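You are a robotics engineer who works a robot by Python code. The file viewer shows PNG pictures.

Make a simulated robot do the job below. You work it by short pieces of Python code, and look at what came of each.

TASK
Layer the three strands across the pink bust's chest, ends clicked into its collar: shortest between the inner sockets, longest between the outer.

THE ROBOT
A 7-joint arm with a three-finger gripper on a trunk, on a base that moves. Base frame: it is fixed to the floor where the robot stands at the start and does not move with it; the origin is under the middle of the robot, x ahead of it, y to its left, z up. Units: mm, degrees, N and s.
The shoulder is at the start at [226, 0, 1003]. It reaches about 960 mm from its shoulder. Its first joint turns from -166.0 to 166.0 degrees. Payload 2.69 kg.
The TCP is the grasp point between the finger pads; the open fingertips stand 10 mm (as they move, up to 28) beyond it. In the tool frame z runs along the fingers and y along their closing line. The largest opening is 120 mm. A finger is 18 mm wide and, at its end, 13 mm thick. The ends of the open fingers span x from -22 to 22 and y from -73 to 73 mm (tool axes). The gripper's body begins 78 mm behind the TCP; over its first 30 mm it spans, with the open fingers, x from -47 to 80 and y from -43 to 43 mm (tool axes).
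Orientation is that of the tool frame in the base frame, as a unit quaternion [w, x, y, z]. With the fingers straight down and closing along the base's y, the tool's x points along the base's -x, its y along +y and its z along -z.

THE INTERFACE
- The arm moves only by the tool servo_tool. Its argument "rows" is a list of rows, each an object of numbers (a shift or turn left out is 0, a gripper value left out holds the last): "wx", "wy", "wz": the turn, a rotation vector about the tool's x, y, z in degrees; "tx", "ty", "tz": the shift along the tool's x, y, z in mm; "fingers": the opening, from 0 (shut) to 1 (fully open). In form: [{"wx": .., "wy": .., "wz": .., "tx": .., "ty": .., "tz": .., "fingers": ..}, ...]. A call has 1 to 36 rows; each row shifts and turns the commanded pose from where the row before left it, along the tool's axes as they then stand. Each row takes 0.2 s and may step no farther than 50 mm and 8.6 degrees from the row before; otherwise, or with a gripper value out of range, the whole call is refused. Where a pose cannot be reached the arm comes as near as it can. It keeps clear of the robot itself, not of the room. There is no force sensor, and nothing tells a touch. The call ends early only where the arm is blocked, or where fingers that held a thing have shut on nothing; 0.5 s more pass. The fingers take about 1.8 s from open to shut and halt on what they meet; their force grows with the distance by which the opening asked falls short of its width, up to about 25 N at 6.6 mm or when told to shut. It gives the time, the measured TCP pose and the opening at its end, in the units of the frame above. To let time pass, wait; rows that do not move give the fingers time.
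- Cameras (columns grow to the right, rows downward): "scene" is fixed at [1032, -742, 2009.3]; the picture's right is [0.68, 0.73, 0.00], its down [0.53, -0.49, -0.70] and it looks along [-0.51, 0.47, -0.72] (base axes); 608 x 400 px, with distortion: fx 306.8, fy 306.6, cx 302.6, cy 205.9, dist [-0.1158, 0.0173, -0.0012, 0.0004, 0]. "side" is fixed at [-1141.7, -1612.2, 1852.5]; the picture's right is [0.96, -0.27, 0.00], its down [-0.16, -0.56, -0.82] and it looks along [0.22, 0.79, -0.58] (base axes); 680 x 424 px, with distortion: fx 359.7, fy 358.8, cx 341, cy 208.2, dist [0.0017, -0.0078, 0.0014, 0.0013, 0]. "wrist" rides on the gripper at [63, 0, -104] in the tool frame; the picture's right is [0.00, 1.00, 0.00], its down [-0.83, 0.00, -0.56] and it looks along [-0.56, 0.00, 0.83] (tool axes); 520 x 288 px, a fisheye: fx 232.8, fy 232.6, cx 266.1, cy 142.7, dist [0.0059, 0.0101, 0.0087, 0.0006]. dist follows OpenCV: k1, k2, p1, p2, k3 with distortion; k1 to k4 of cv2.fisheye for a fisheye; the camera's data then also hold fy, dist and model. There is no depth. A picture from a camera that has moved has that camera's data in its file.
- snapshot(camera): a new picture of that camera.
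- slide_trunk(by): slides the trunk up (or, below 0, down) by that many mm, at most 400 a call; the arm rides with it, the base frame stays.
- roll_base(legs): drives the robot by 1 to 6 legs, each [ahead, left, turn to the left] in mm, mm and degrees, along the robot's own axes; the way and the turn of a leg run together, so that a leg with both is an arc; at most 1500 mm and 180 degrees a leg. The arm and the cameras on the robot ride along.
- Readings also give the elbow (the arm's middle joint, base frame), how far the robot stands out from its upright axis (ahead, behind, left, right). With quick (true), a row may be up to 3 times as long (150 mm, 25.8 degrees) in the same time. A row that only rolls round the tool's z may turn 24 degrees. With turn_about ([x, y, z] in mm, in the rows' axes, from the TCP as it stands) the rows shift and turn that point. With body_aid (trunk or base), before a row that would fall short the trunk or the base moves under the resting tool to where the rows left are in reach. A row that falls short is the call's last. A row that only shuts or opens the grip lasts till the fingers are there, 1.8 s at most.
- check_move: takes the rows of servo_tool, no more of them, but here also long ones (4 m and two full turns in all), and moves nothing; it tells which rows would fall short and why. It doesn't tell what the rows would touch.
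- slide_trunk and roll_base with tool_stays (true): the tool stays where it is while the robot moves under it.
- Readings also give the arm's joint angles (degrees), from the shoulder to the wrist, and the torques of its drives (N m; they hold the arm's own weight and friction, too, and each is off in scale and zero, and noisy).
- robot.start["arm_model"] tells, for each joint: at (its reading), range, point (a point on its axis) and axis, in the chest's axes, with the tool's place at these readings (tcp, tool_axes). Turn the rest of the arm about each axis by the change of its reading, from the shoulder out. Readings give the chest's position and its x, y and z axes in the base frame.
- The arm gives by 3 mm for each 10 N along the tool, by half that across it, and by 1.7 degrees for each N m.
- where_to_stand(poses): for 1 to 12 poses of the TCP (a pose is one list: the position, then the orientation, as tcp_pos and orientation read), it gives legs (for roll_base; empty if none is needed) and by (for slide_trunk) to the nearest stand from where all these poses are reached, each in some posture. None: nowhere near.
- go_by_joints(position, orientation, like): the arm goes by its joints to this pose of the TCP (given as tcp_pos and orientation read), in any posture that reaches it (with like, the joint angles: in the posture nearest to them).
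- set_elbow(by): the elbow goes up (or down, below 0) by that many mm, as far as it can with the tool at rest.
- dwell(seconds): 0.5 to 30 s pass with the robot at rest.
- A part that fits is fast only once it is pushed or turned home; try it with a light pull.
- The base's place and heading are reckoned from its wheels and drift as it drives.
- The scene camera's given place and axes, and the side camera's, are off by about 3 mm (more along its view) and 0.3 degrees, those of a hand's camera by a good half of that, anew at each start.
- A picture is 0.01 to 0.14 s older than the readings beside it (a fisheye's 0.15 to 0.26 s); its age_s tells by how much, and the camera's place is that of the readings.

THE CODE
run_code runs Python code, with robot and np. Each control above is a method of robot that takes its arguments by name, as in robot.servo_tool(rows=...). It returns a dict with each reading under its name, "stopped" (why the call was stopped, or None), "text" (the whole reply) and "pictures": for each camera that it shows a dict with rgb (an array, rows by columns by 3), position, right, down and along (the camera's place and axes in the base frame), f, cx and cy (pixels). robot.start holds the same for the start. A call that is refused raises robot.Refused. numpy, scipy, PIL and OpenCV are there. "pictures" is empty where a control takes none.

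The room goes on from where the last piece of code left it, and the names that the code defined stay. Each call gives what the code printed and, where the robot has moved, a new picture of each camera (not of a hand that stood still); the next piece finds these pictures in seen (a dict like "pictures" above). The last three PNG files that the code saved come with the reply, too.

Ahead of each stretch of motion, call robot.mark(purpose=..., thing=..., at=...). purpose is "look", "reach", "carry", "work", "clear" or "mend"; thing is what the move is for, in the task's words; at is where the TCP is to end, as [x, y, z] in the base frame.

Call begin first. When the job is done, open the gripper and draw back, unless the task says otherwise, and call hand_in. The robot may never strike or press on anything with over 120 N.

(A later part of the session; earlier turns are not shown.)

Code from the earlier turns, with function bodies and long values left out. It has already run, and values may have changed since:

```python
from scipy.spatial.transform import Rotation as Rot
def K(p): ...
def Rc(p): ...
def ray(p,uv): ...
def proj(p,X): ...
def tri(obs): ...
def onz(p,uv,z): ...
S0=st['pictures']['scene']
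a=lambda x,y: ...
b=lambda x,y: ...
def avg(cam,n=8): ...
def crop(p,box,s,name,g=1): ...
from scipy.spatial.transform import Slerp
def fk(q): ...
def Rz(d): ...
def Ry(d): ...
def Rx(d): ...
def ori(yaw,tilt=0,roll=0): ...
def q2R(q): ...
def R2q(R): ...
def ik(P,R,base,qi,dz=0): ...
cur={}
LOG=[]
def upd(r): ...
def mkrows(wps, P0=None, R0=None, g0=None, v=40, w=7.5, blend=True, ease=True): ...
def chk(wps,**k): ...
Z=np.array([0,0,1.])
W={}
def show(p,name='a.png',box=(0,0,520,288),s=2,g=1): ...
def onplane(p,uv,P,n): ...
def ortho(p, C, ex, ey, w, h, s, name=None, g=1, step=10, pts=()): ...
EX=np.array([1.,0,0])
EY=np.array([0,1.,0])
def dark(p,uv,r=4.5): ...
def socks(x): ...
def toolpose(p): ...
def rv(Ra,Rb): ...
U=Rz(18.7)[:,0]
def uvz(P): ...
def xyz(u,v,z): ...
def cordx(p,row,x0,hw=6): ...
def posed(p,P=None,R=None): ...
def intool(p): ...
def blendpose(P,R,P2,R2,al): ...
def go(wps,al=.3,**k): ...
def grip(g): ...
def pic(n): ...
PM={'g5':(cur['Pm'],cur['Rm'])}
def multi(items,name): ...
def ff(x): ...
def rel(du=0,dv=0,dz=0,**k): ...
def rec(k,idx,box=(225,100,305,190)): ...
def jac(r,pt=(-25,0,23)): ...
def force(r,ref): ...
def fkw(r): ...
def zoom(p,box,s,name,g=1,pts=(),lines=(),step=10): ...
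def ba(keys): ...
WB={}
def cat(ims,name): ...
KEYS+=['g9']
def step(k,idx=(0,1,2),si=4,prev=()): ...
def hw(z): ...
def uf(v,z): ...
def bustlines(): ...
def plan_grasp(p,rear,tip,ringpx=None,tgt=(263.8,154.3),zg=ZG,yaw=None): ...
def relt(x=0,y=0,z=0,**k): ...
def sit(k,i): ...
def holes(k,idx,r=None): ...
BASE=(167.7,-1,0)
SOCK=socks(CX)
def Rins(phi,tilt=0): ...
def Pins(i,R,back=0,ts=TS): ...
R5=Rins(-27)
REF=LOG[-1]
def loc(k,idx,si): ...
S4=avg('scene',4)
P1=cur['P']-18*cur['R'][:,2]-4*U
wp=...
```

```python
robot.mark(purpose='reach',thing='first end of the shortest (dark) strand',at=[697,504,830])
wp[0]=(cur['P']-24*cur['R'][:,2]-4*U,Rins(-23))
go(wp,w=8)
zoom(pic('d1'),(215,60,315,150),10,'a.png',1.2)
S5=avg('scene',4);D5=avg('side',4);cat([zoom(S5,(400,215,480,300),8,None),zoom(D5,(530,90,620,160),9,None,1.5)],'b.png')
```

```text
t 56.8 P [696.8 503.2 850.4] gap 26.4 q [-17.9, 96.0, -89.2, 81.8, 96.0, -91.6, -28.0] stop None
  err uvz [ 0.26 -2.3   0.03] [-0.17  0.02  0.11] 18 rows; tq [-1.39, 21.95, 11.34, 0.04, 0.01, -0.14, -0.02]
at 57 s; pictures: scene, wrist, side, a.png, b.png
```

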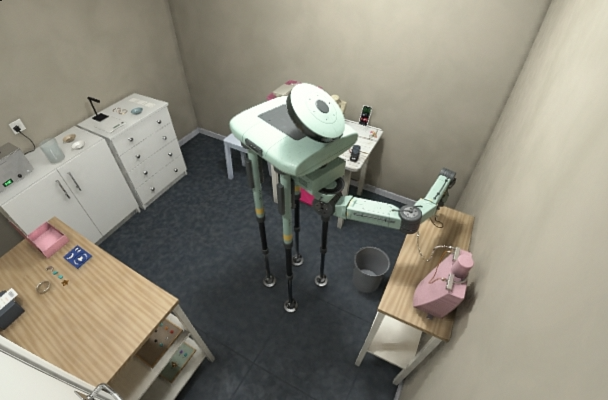

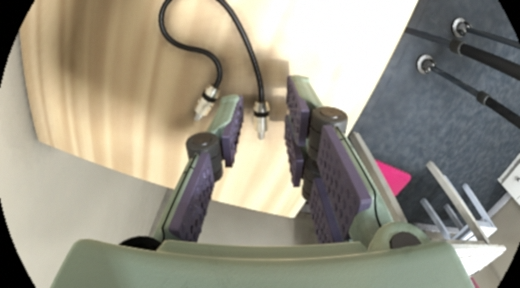

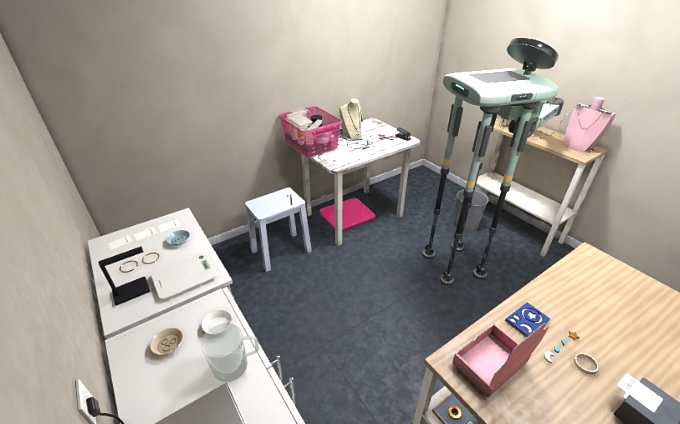

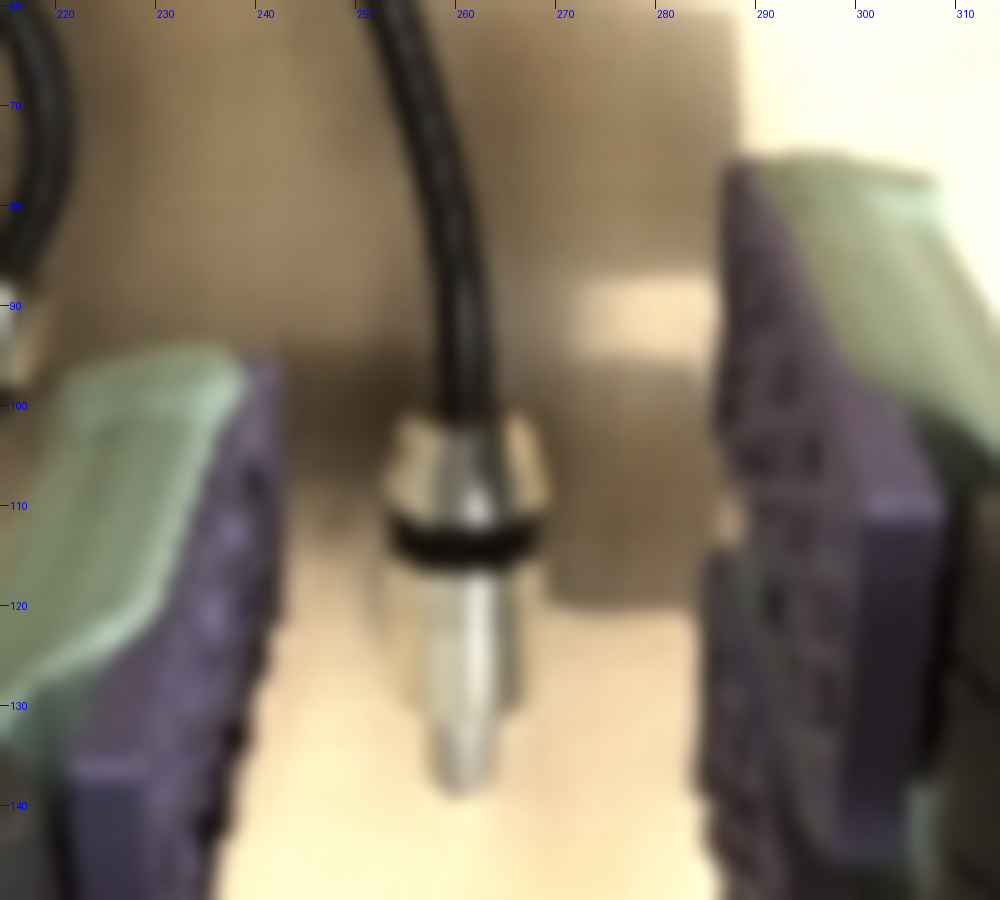

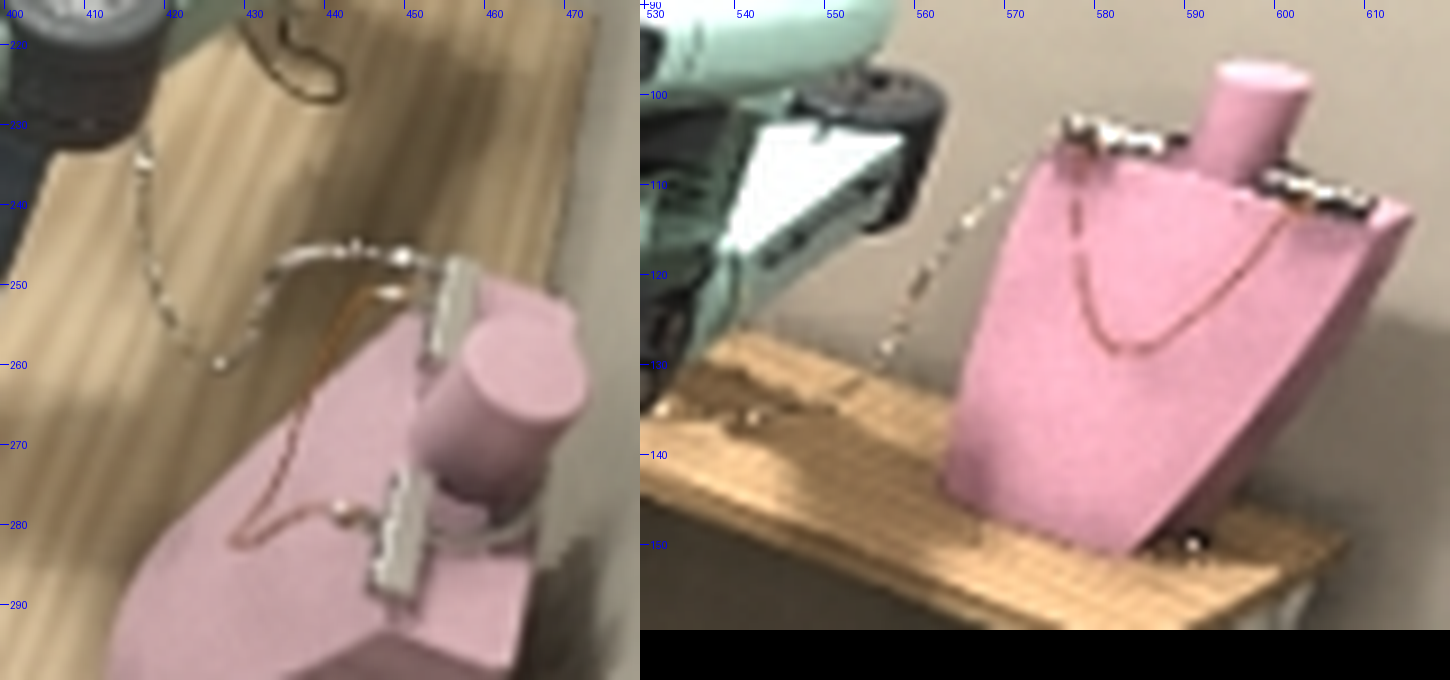

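```python
G,R=plan_grasp(W['d1'],(261,101),(260.7,139),tgt=(263.6,155.3),zg=829.6,yaw=127.5)
go([(G+8*Z,R,22),(G,R)],v=10)
pic('d2');multi([(W[j],(225,70,305,165),8) for j in ('g3','d2')],'a.png')
```

```text
rear [697.2  508.96 803.7 ] tip [678.05 534.45 803.7 ] len 31.873511228435362 yaw 126.9155372991312
G [698.13 505.41 829.6 ] shift in tool [ 0.31 -2.1  20.41]
t 57.9 P [699.5 506.  829.5] gap 22.4 q [-18.3, 94.2, -90.2, 81.3, 94.4, -90.4, -27.8] stop None
  err uvz [ 1.22  0.65 -0.02] [-0.07 -0.04  0.03] 4 rows; tq [-1.93, 21.23, 10.87, 0.43, -0.07, -0.11, -0.06]
at 58 s; pictures: scene, wrist, side, a.png
```

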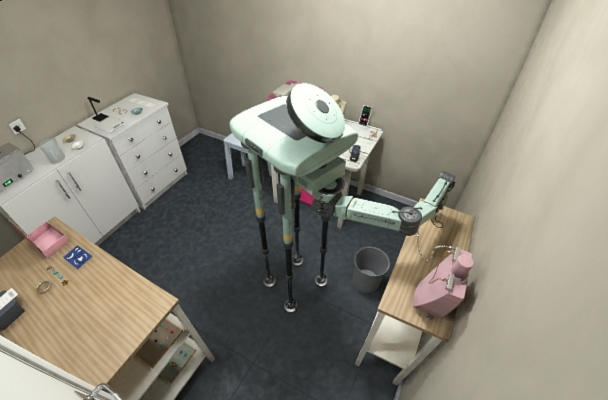

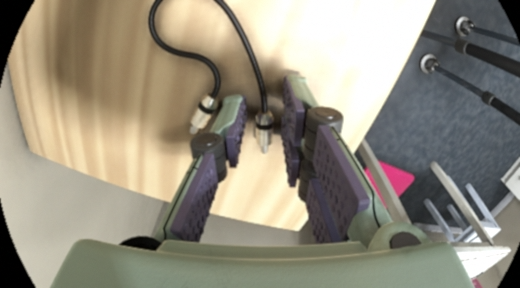

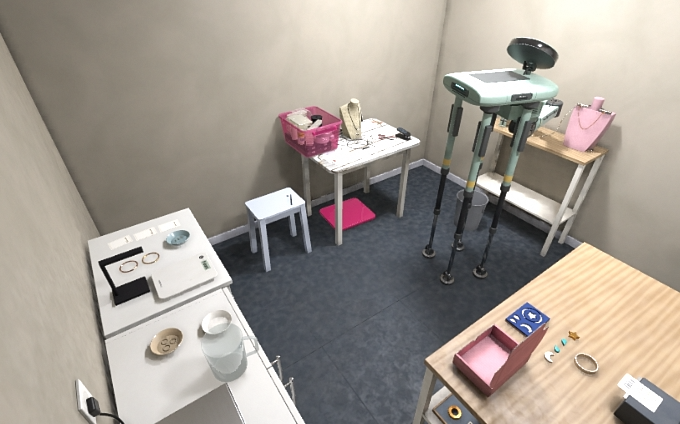

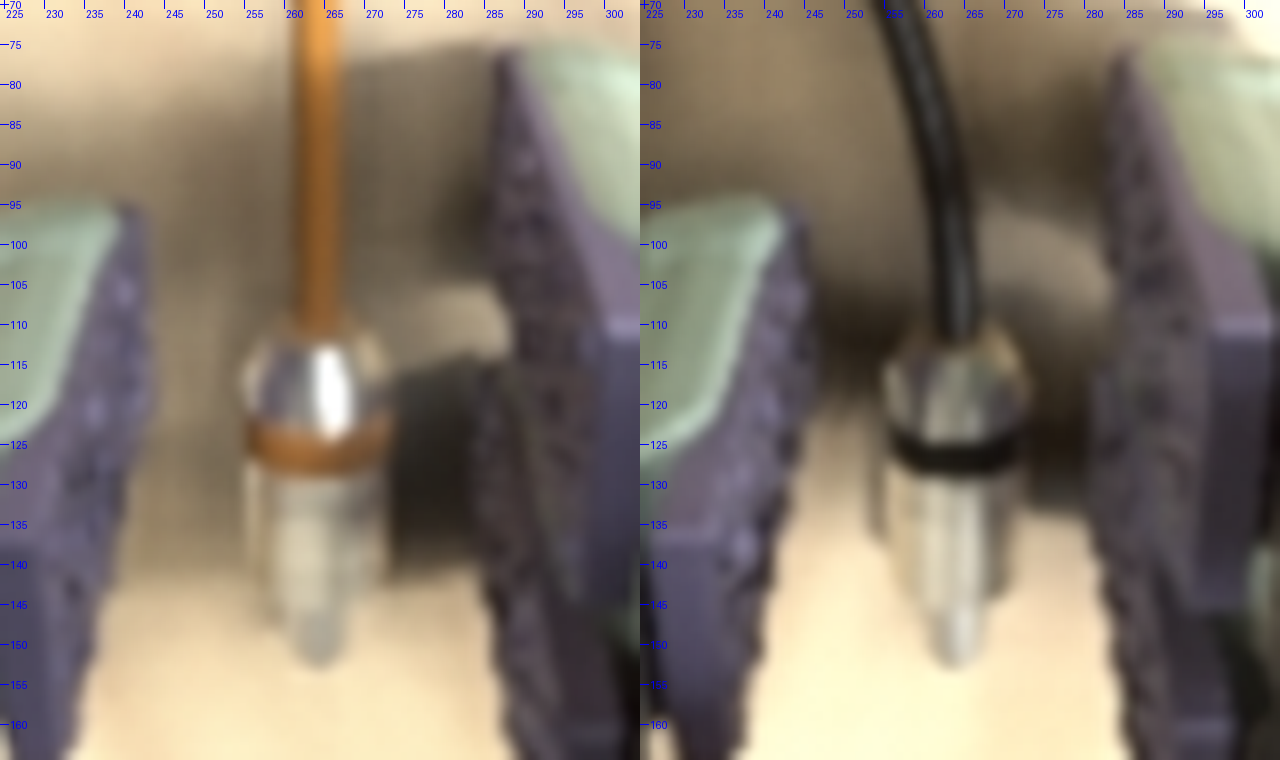

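```python
relt(2.5,0,0);grip(0)
pic('d3');multi([(W[j],(225,70,305,165),8) for j in ('p3','d3')],'a.png')
# neck and chest edge from the leaned view
q=posed(W['p4'],*PM['p4']);ba(KEYS+['p4']);q=WB['p4']
def circ(uc,r,z): return [xyz(uc+r*np.cos(t),r*np.sin(t),z) for t in np.linspace(0,2*np.pi,40)]
L=[circ(27,27,1050),circ(27,27,1118)]
cat([zoom(k,bx,6,None,1.5,lines=[proj(k,l) for l in L]) for k,bx in ((q,(100,100,220,235)),(WB['c1'],(240,120,340,250)))],'b.png')
```

```text
t 58.6 P [699.9 504.8 827.9] gap 22.4 q [-17.8, 94.2, -90.2, 81.8, 94.3, -90.4, -27.7] stop None
  err uvz [ 0.79  0.57 -1.42] [-0.05  0.01  0.02] 1 rows; tq [-2.32, 21.28, 11.2, -0.29, 0.07, -0.24, -0.09]
t 59.3 P [699.9 504.8 827.9] gap 10.7 q [-17.8, 94.2, -90.2, 81.8, 94.3, -90.4, -27.7] stop None
  err uvz [ 0.31  1.03 -1.69] [-0.03 -0.09  0.11] [-1.91, 21.69, 11.13, -0.03, 0.02, -0.2, -0.06]
collar [ 965.48   72.87 1057.99   18.73   43.89   23.98] sd [0.3  0.17 0.32 0.07 0.12 0.07] cost 34.476591497564094
at 59 s; pictures: scene, wrist, side, a.png, b.png
```

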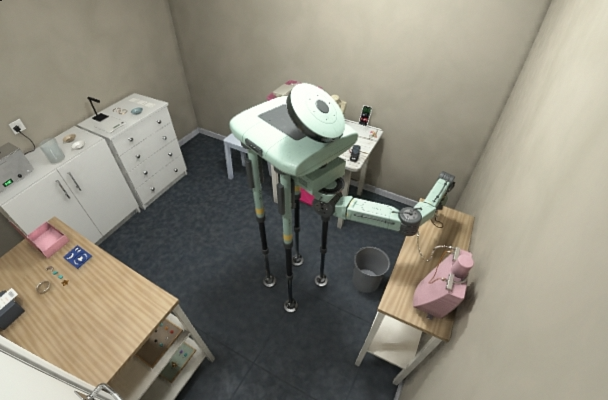

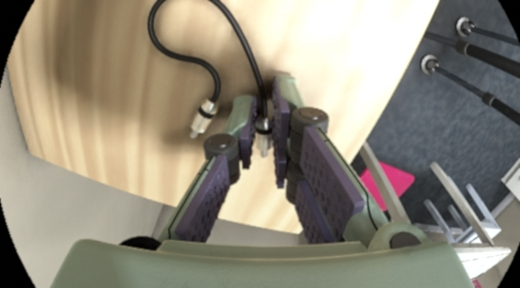

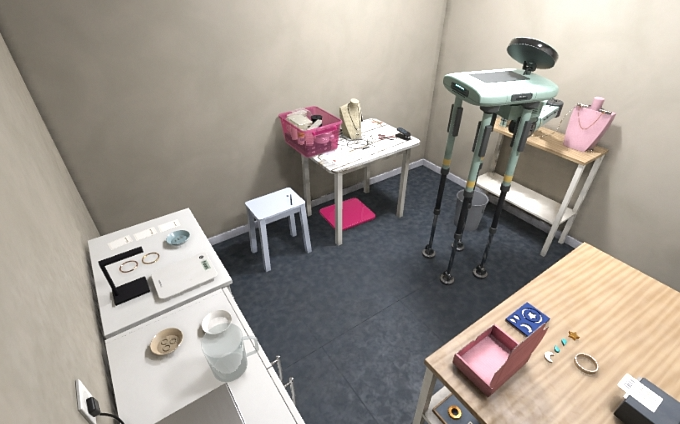

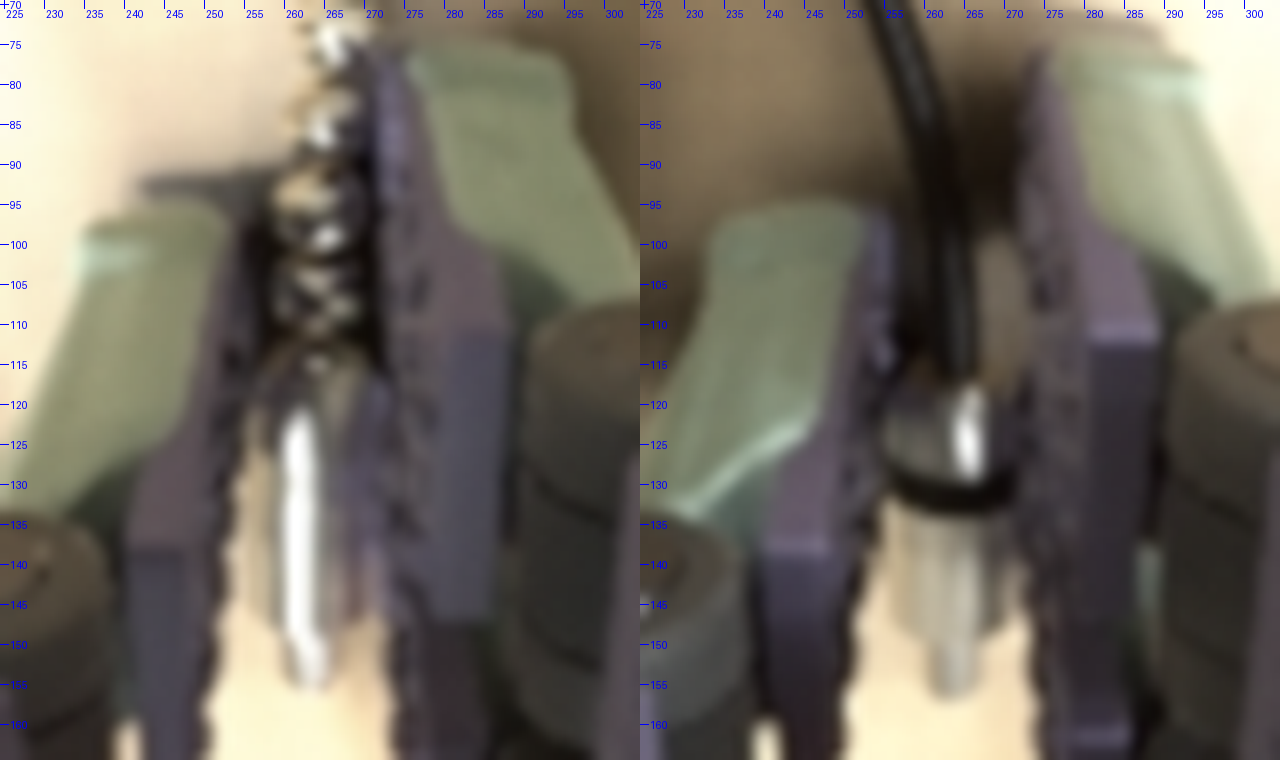

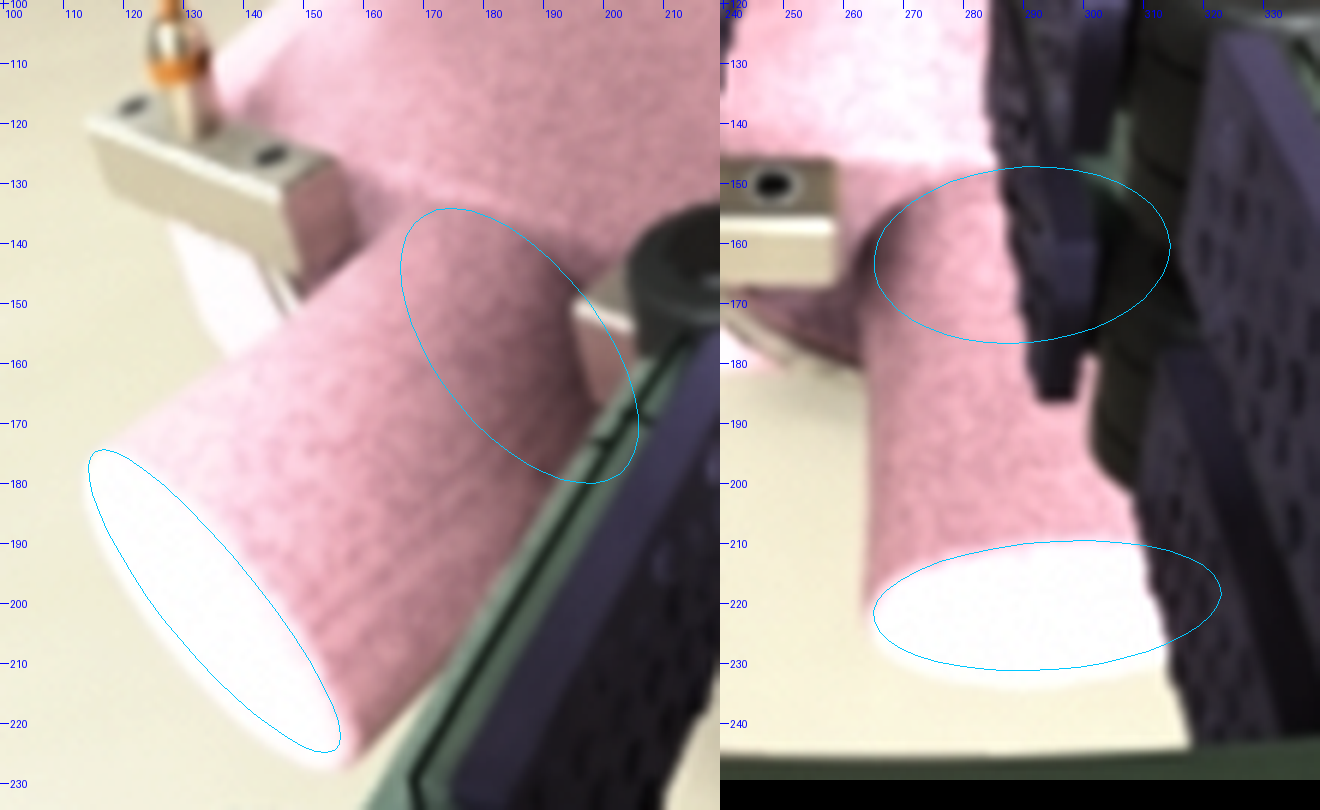

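```python
from scipy.interpolate import CubicSpline
def smooth(wp,n=6):
    Ps=np.array([cur['P']]+[w[0] for w in wp],float);Rs=Rot.from_matrix([cur['R']]+[w[1] for w in wp])
    t=np.r_[0,np.cumsum(np.sqrt(np.linalg.norm(np.diff(Ps,axis=0),axis=1)+1))]
    from scipy.interpolate import PchipInterpolator as PC
    c=PC(t,Ps);sl=Slerp(t,Rs);out=[]
    for i in range(len(wp)):
        for s_ in np.linspace(t[i],t[i+1],n+1)[1:]: out.append((c(s_),sl(min(s_,t[-1])).as_matrix(),wp[i][2] if len(wp[i])>2 else None))
    return out
R2=Rins(-23);TS2=np.array([-25.5,-2,23.3])
robot.mark(purpose='carry',thing='first end of the shortest (dark) strand, to the right inner socket',at=Pins(2,R2,0,TS2).tolist())
wp=smooth([(cur['P']+[2,-2,60],ori(118)),(xyz(-112,470,1040),ori(85)),(xyz(-135,360,1100),ori(60)),(xyz(-145,100,1100),Rz(8)@Rins(-8)),(xyz(-115,-18,1088),Rins(-20)),(Pins(2,R2,18,TS2),R2)])
chk(wp+[(Pins(2,R2,-5,TS2),R2)])
rows,_=mkrows(wp,v=30,w=8);print(len(rows))
```

```text
24 every row is in reach
29
at 59 s; pictures: scene, wrist, side
```

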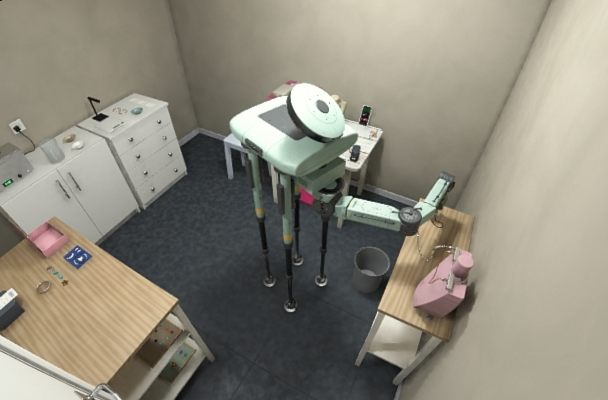

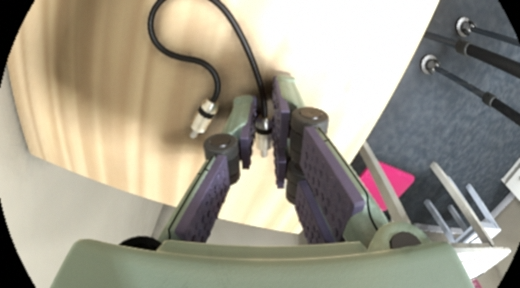

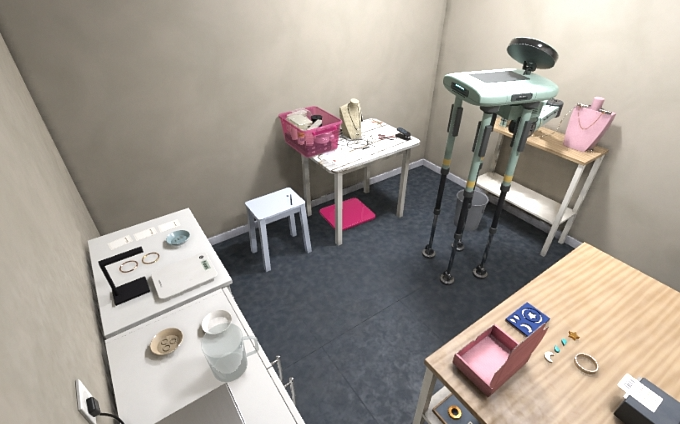

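```python
go(wp,v=28,w=8);REF=LOG[-1]
p=pic('d4');q=posed(p,cur['Pm'],cur['Rm']);zoom(p,(180,0,520,230),4,'b.png',pts=proj(q,SOCK));multi([(W[j],(225,100,305,190),8) for j in ('h4','d4')],'a.png')
```

```text
t 66.1 P [ 932.7   27.4 1078.8] gap 10.7 q [34.5, 117.5, -79.9, 83.8, 96.6, -114.3, 29.6] stop None
  err uvz [-2.53  0.16  0.04] [ 0.04 -0.01  0.08] 31 rows; tq [-1.6, 19.03, 10.0, -2.4, -0.56, -0.43, -0.04]
at 66 s; pictures: scene, wrist, side, b.png, a.png
```

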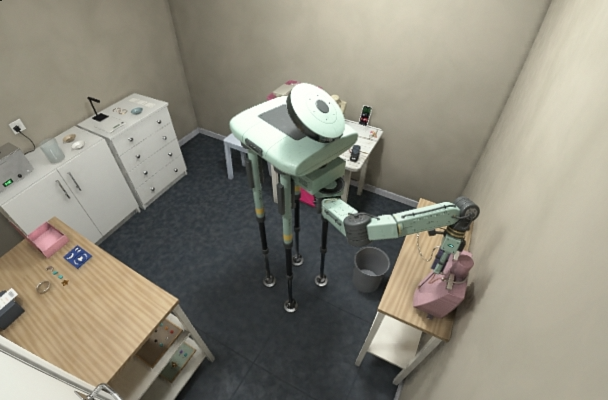

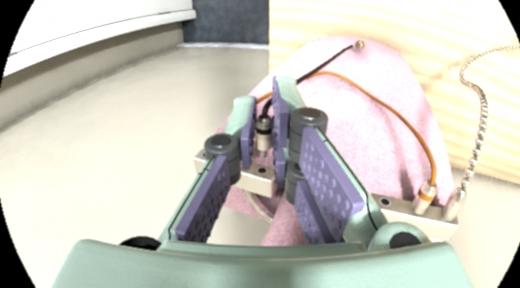

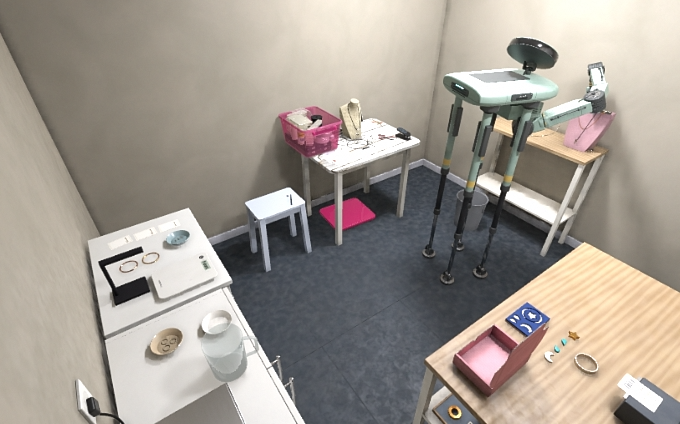

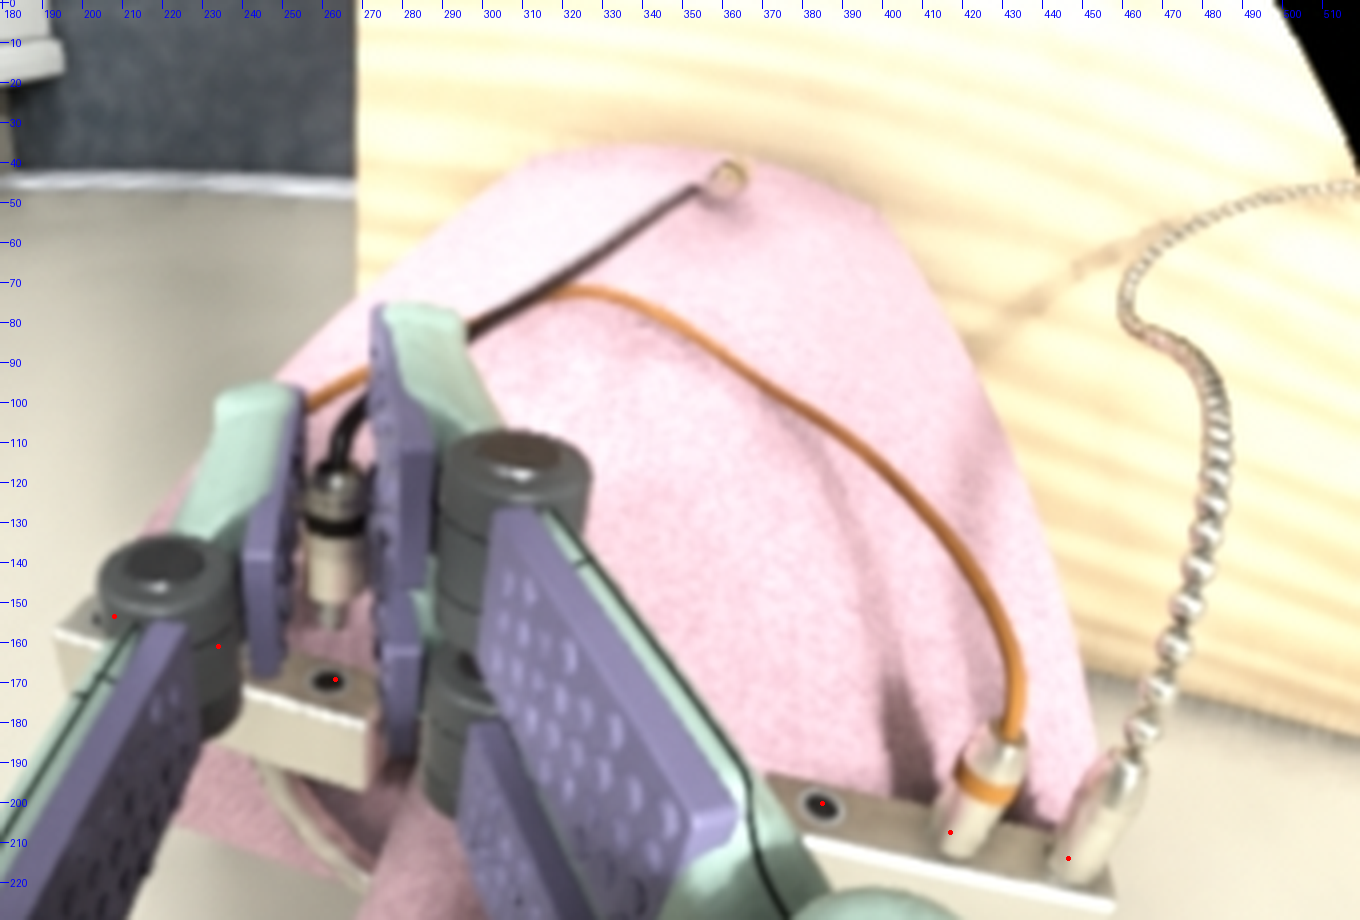

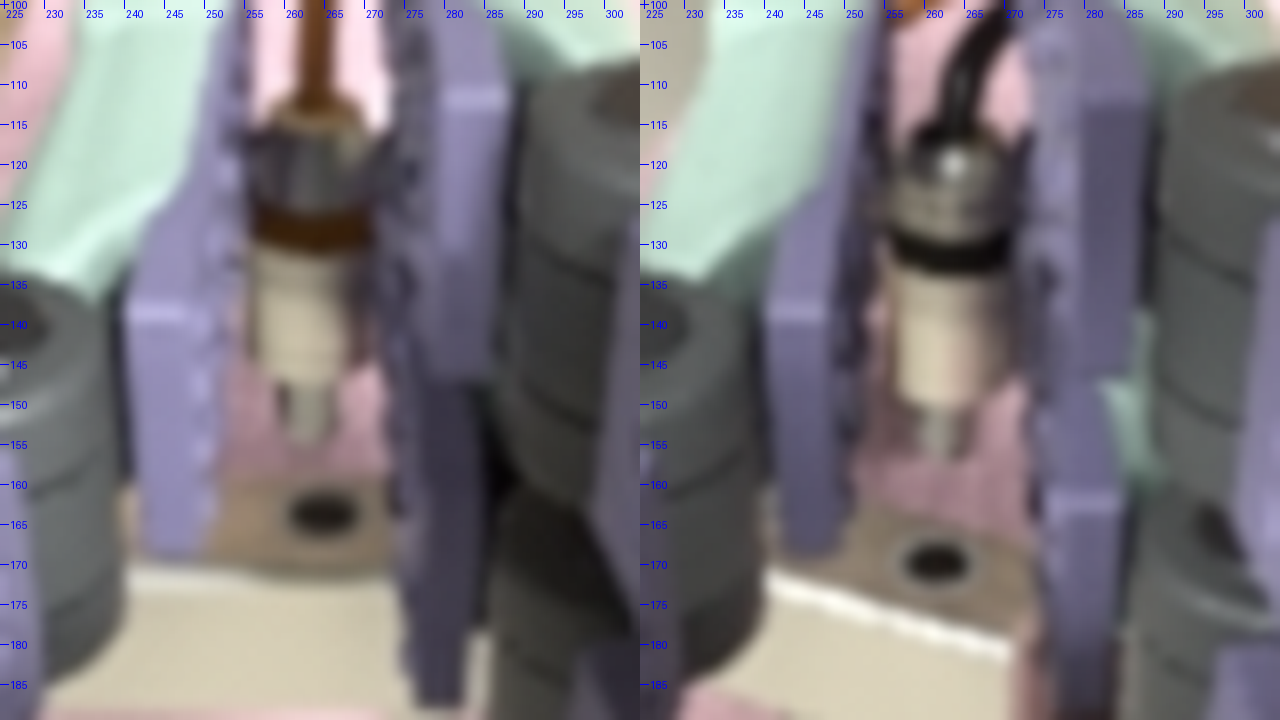

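```python
s=loc('d4',[2,3],2)
corr=np.array([0,s[1]+2.5,s[2]-23.8]);print(corr)
assert np.linalg.norm(corr)<2.5
robot.mark(purpose='work',thing='press the dark end into the right inner socket and try it',at=Pins(2,R2,0,TS2).tolist())
P=cur['P']+cur['R']@corr;fw=-s[0]-25.7
go([(P+5*U,cur['R']),(P+(fw+1.5)*U,cur['R'])],al=0,v=4.5)
force(LOG[-1],REF);pic('d5');loc('d5',[3],2);multi([(W[j],(225,100,305,190),6) for j in ('d4','d5','p6')],'a.png')
```

```text
{2: (array([261.76, 169.86]), array([-1.49,  0.55])), 3: (array([384.94, 201.2 ]), array([-0.13,  0.86]))}
collar [ 965.66   72.93 1057.83   18.74   44.05   24.01] sd [0.32 0.17 0.35 0.07 0.13 0.07] cost 37.4107480392512
socket in tool [-45.76  -2.93  22.49] axis in tool [-1.  0. -0.]
[ 0.   -0.43 -1.31]
t 68.0 P [ 953.1   33.9 1079.9] gap 10.7 q [30.6, 117.0, -81.8, 77.8, 94.7, -114.8, 26.7] stop None
  err uvz [-2.18  0.18 -0.09] [-0.16  0.59 -0.07] 7 rows; tq [-2.7, 18.91, 9.09, -3.92, -1.98, 1.65, -0.08]
force on hand uvz [-10.08   2.08   0.84] resid [-0.71  0.48 -0.71 -0.2  -0.02 -0.03 -0.08]
{3: (array([395.86, 176.76]), array([0.54, 1.27]))}
collar [ 965.67   73.02 1057.79   18.73   43.99   24.02] sd [0.31 0.17 0.35 0.07 0.14 0.07] cost 34.01309465250873
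socket in tool [-25.51  -1.64  23.79] axis in tool [-1.   -0.   -0.01]
at 68 s; pictures: scene, wrist, side, a.png
```

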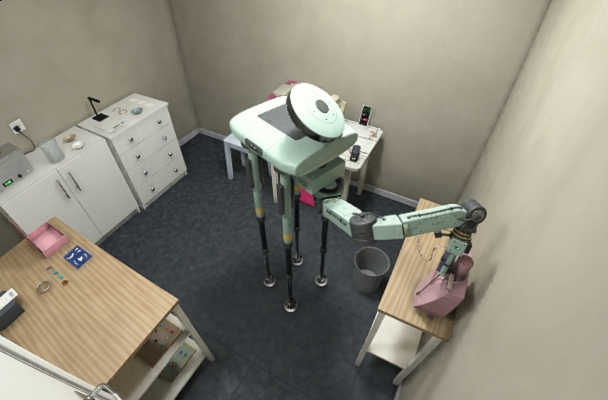

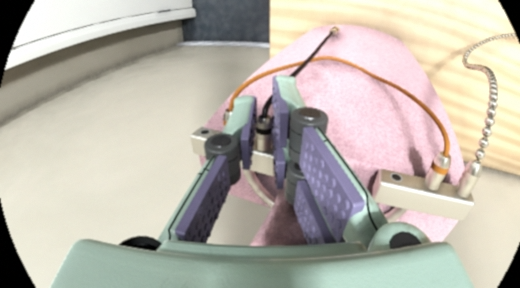

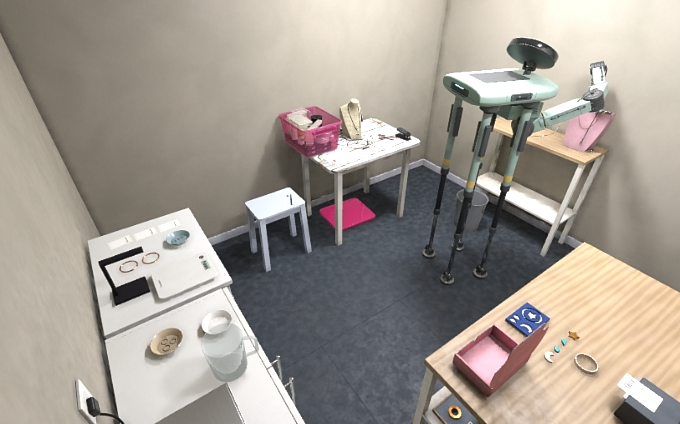

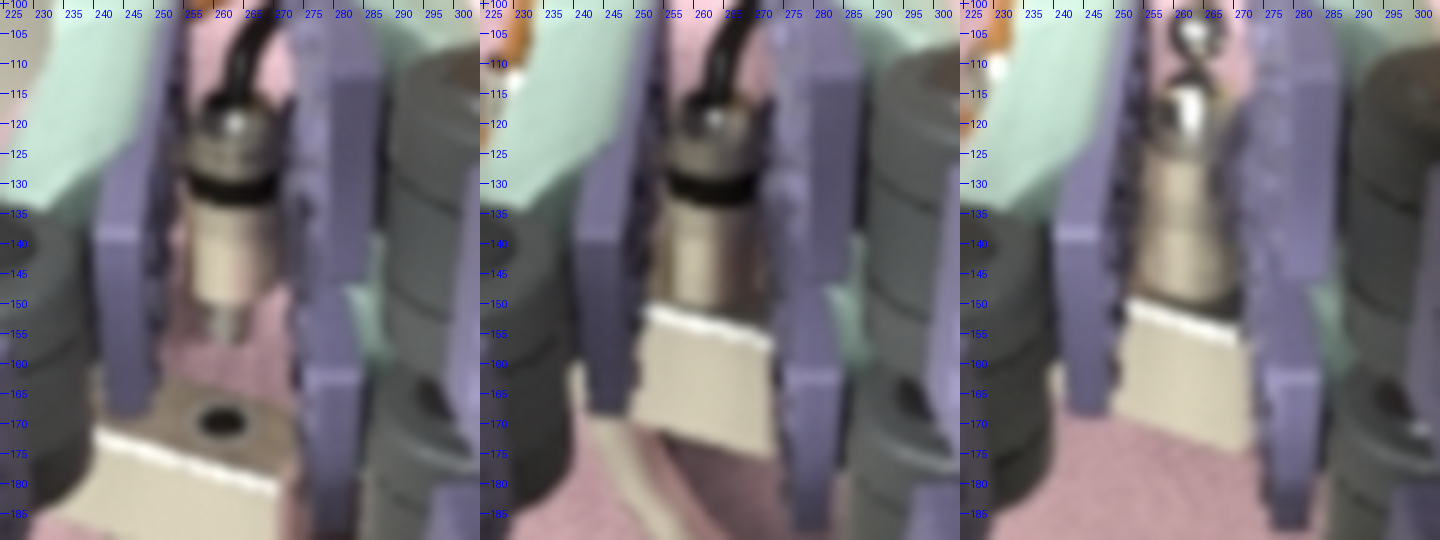

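```python
rel(1.8);force(LOG[-1],REF)
rel(-7,v=4);force(LOG[-1],REF);pic('d6');loc('d6',[3],2);multi([(W[j],(225,100,305,190),6) for j in ('d4','d5','d6')],'a.png')
S6=avg('scene',4);D6=avg('side',4);cat([zoom(S6,(405,260,455,320),10,None),zoom(D6,(555,100,610,160),10,None,1.5),zoom(W['d6'],(310,10,360,70),10,None,1.5)],'b.png')
```

```text
t 71.3 P [ 953.3   33.9 1080.1] gap 10.7 q [30.3, 117.0, -81.9, 77.3, 94.7, -115.1, 26.4] stop None
  err uvz [-3.77 -0.02 -0.04] [-0.14  1.   -0.15] 1 rows; tq [-3.48, 20.26, 10.22, -4.01, -2.36, 2.45, -0.04]
force on hand uvz [-13.25   1.14  -1.76] resid [-0.47  0.6  -0.73  0.05 -0.02 -0.01 -0.04]
t 72.2 P [ 952.8   33.6 1079.5] gap 10.7 q [31.6, 117.8, -82.0, 78.9, 95.5, -113.5, 27.0] stop None
  err uvz [ 2.28 -0.07 -0.83] [-0.06 -0.21 -0.07] 2 rows; tq [-1.15, 19.42, 9.01, -2.05, -0.28, -1.41, -0.02]
force on hand uvz [3.89 0.62 0.19] resid [-0.5   0.43 -0.56  0.1  -0.03 -0.02  0.01]
{3: (array([395.76, 177.58]), array([0.63, 0.42]))}
collar [ 965.63   73.   1057.77   18.74   43.98   24.02] sd [0.31 0.17 0.35 0.07 0.14 0.07] cost 33.26074338394735
socket in tool [-25.57  -1.61  23.62] axis in tool [-1. -0.  0.]
at 73 s; pictures: scene, wrist, side, a.png, b.png
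```

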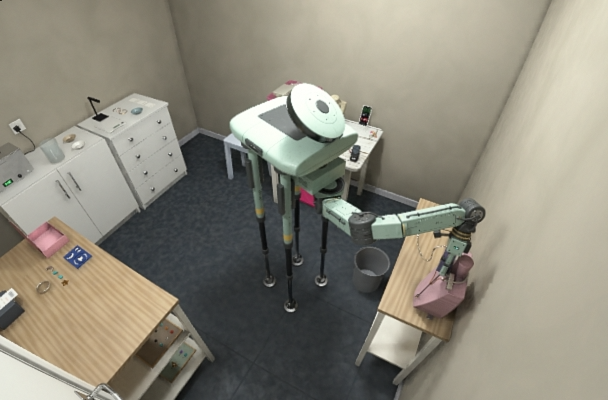

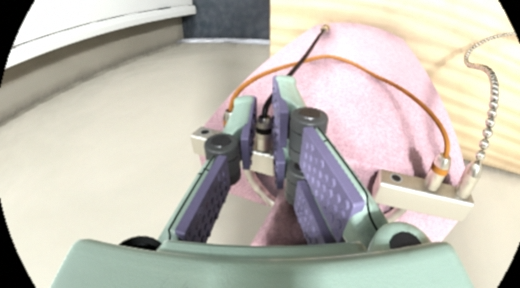

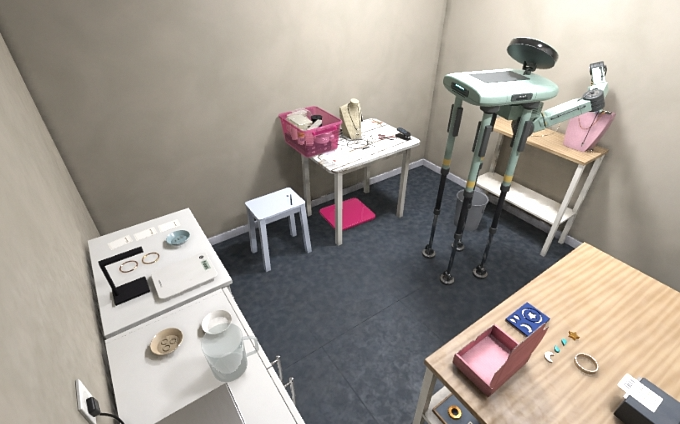

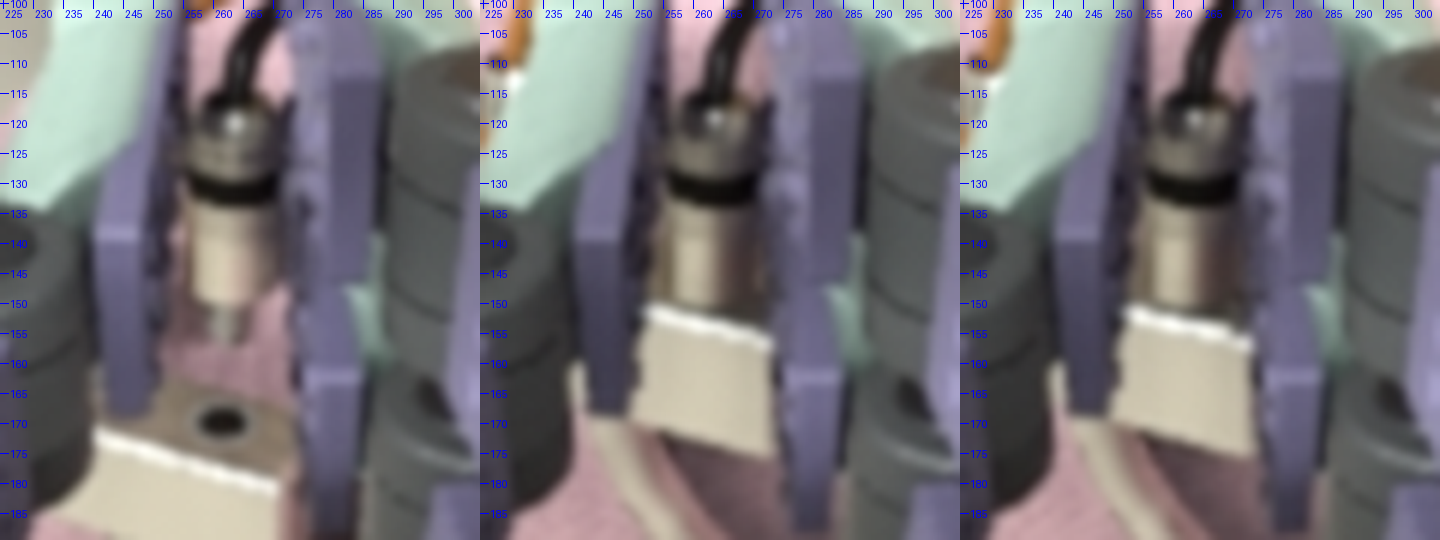

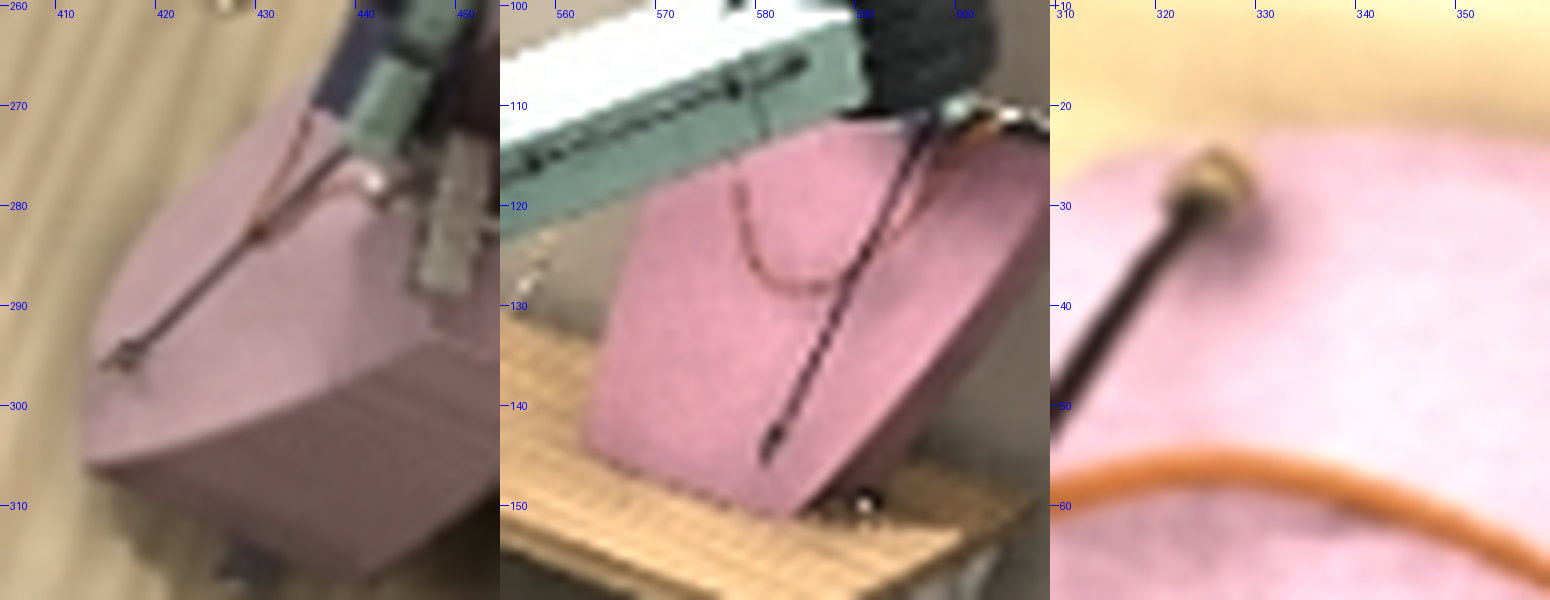

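```python
for i in range(3):
    r=robot.snapshot(camera='wrist');print(dark(r['pictures']['wrist'],(323,31),4))
# align the fixed cameras to the hand's frame by the right gold barrel (ring) and the neck top
def fixcam(p,pairs):
    q=dict(p);e=np.mean([np.array(uv)-proj(p,X) for X,uv in pairs],0);print('px offset',[np.array(uv)-proj(p,X) for X,uv in pairs]);q['cx']=p['cx']+e[0];q['cy']=p['cy']+e[1];return q
Sq=fixcam(S6,[(xyz(28,0,1119.5),a(668,530)),((873,265,806.5),a(450,530))])
Dq=fixcam(D6,[(xyz(28,0,1119.5),b(765,130)),((873,265,806.5),b(387,388))])
q=WB['d6']
for n,us,ud in [('rear',(418.3,294.1),(582.3,142)),('mid',(416.8,295),(581.8,143.5)),('tip',(414,296.3),(580.8,146.3))]:
    X,e=tri([(Sq,us),(Dq,ud)]);print(n,uvz(X),e,proj(q,X))
X,e=tri([(Sq,(418.3,294.1)),(Dq,(582.3,142)),(q,(324.2,29.5))]);print(uvz(X),e,uf(uvz(X)[1],X[2]))
qn=np.array(LOG[-1]['joint angles'])
for tl in (70,80,85):
  for qi in ([80,100,-100,140,20,-50,-100],[60,60,-60,140,20,-60,-150],[70,80,-80,140,-160,50,80]):
    q_,e,el=ik(xyz(-102,-44,868),ori(22,tl,180),BASE,np.array(qi,float),30);print(tl,q_.round(),round(e,1),el.round())
```

```text
[322.    31.48]
[322.09  31.46]
[322.02  31.49]
px offset [array([-1.36, -1.15]), array([-1.41, -0.53])]
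px offset [array([-0.93, -0.93]), array([-0.79, -1.34])]
rear [-59.57 -39.29 861.42] [array([-0.1,  0.5]), array([-0.2, -0.2])] [327.11  31.35]
mid [-63.14 -41.   852.77] [array([-0.2,  0.5]), array([-0.2, -0.3])] [327.05  28.08]
tip [-70.44 -43.55 836.98] [array([-0.2,  0.8]), array([-0.4, -0.4])] [327.36  22.03]
[-61.17 -41.28 863.09] [array([-0.5,  0.5]), array([ 0.1, -0.3]), array([1.3, 0.6])] -71.06203399236219
70 [  87.   85. -105.  140.   13.  -35. -111.] 0.0 [ 447. -355.  990.]
70 [  87.   85. -105.  140.   13.  -35. -111.] 0.0 [ 447. -355.  990.]
70 [  93.   27.  -86.  140. -141.   65.    1.] 0.0 [ 421. -168.  713.]
80 [  91.   75. -109.  139.   -6.  -30. -105.] 0.0 [ 420. -346.  930.]
80 [  91.   75. -109.  139.   -5.  -30. -107.] 0.0 [ 419. -345.  927.]
80 [ 112.   18. -102.  139. -138.   55.  -13.] 0.0 [ 387. -110.  687.]
85 [  94.   70. -112.  138.  -15.  -27. -103.] 0.0 [ 405. -335.  896.]
85 [  94.   70. -112.  138.  -15.  -27. -103.] 0.0 [ 405. -335.  896.]
85 [ 116.   23. -109.  138. -137.   43.  -12.] 0.0 [ 366. -132.  696.]
at 73 s; pictures: none, as the robot has not moved
```

```python
RH=ori(24,82,-180)
PH=xyz(-61,-41,863)-RH@np.array([0,-1.5,23+32])
def pathH(): return smooth([(cur['P']-22*cur['R'][:,2]-6*U,Rins(-19)),(xyz(-85,-28,1098),ori(20,14,-28),26),(xyz(-130,-38,1010),ori(22,42,-92)),(xyz(-140,-46,915),ori(24,70,-155)),(PH,RH)],4)
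wp=pathH();rows,path=mkrows(wp,w=8.3);print(len(rows),uvz(PH));print(robot.check_move(rows=rows)['text'])
q_=qn
for P,R in path[::2]+path[-1:]:
    q_,e,el=ik(P,R,BASE,q_,30);print(uvz(P).round(),q_.round(),round(e,1),el.round(),uvz(P+R@[80,0,-104]).round())
print(onz(S0,(178,297),750))
```

```text
27 [-115.09  -47.52  870.65]
every row is in reach
[ -33.  -27. 1094.] [  32.  120.  -82.   77.   99. -113.   26.] 0.0 [ 676. -132. 1217.] [-113.   10. 1192.]
[ -52.  -24. 1100.] [  40.  117.  -73.   85.  102. -109.   19.] 0.0 [ 659. -176. 1205.] [-141.  -16. 1195.]
[ -77.  -27. 1099.] [  49.  112.  -65.   93.  105. -103.    8.] 0.0 [ 633. -226. 1183.] [-170.  -54. 1186.]
[ -93.  -29. 1092.] [ 55. 109. -62. 101. 104. -98.  -4.] 0.0 [ 612. -256. 1166.] [-185.  -77. 1173.]
[-106.  -32. 1076.] [ 60. 106. -60. 111.  99. -94. -16.] 0.0 [ 591. -282. 1146.] [-193.  -91. 1153.]
[-117.  -34. 1052.] [ 66. 101. -59. 121.  93. -88. -29.] 0.0 [ 566. -307. 1116.] [-197. -105. 1128.]
[-126.  -36. 1026.] [ 71.  95. -61. 128.  87. -81. -44.] 0.0 [ 539. -328. 1080.] [-196. -116. 1103.]
[-131.  -39. 1002.] [ 76.  89. -64. 134.  80. -74. -58.] 0.0 [ 512. -342. 1044.] [-193. -120. 1084.]
[-135.  -41.  978.] [ 80.  85. -69. 141.  68. -69. -71.] 0.0 [ 488. -349. 1010.] [-195. -114. 1070.]
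[-138.  -44.  954.] [ 85.  78. -76. 145.  56. -63. -86.] 0.0 [ 457. -350.  967.] [-199. -105. 1053.]
[-139.  -45.  932.] [  92.   77.  -86.  147.   46.  -50. -100.] 0.0 [ 417. -353.  954.] [-204.  -95. 1034.]
[-139.  -46.  910.] [  96.   82.  -98.  146.   29.  -33. -104.] 0.0 [ 391. -358.  978.] [-211.  -83. 1013.]
[-126.  -47.  882.] [  96.   79. -108.  143.    2.  -27. -103.] 0.0 [ 393. -352.  950.] [-211.  -65.  980.]
[-115.  -48.  871.] [  95.   75. -111.  140.   -9.  -24. -104.] 0.0 [ 397. -347.  929.] [-207.  -56.  964.]
[-115.  -48.  871.] [  95.   75. -111.  140.   -9.  -24. -104.] 0.0 [ 397. -347.  929.] [-207.  -56.  964.]
[ 175.74 -721.23  750.  ]
at 73 s; pictures: scene, wrist, side
```

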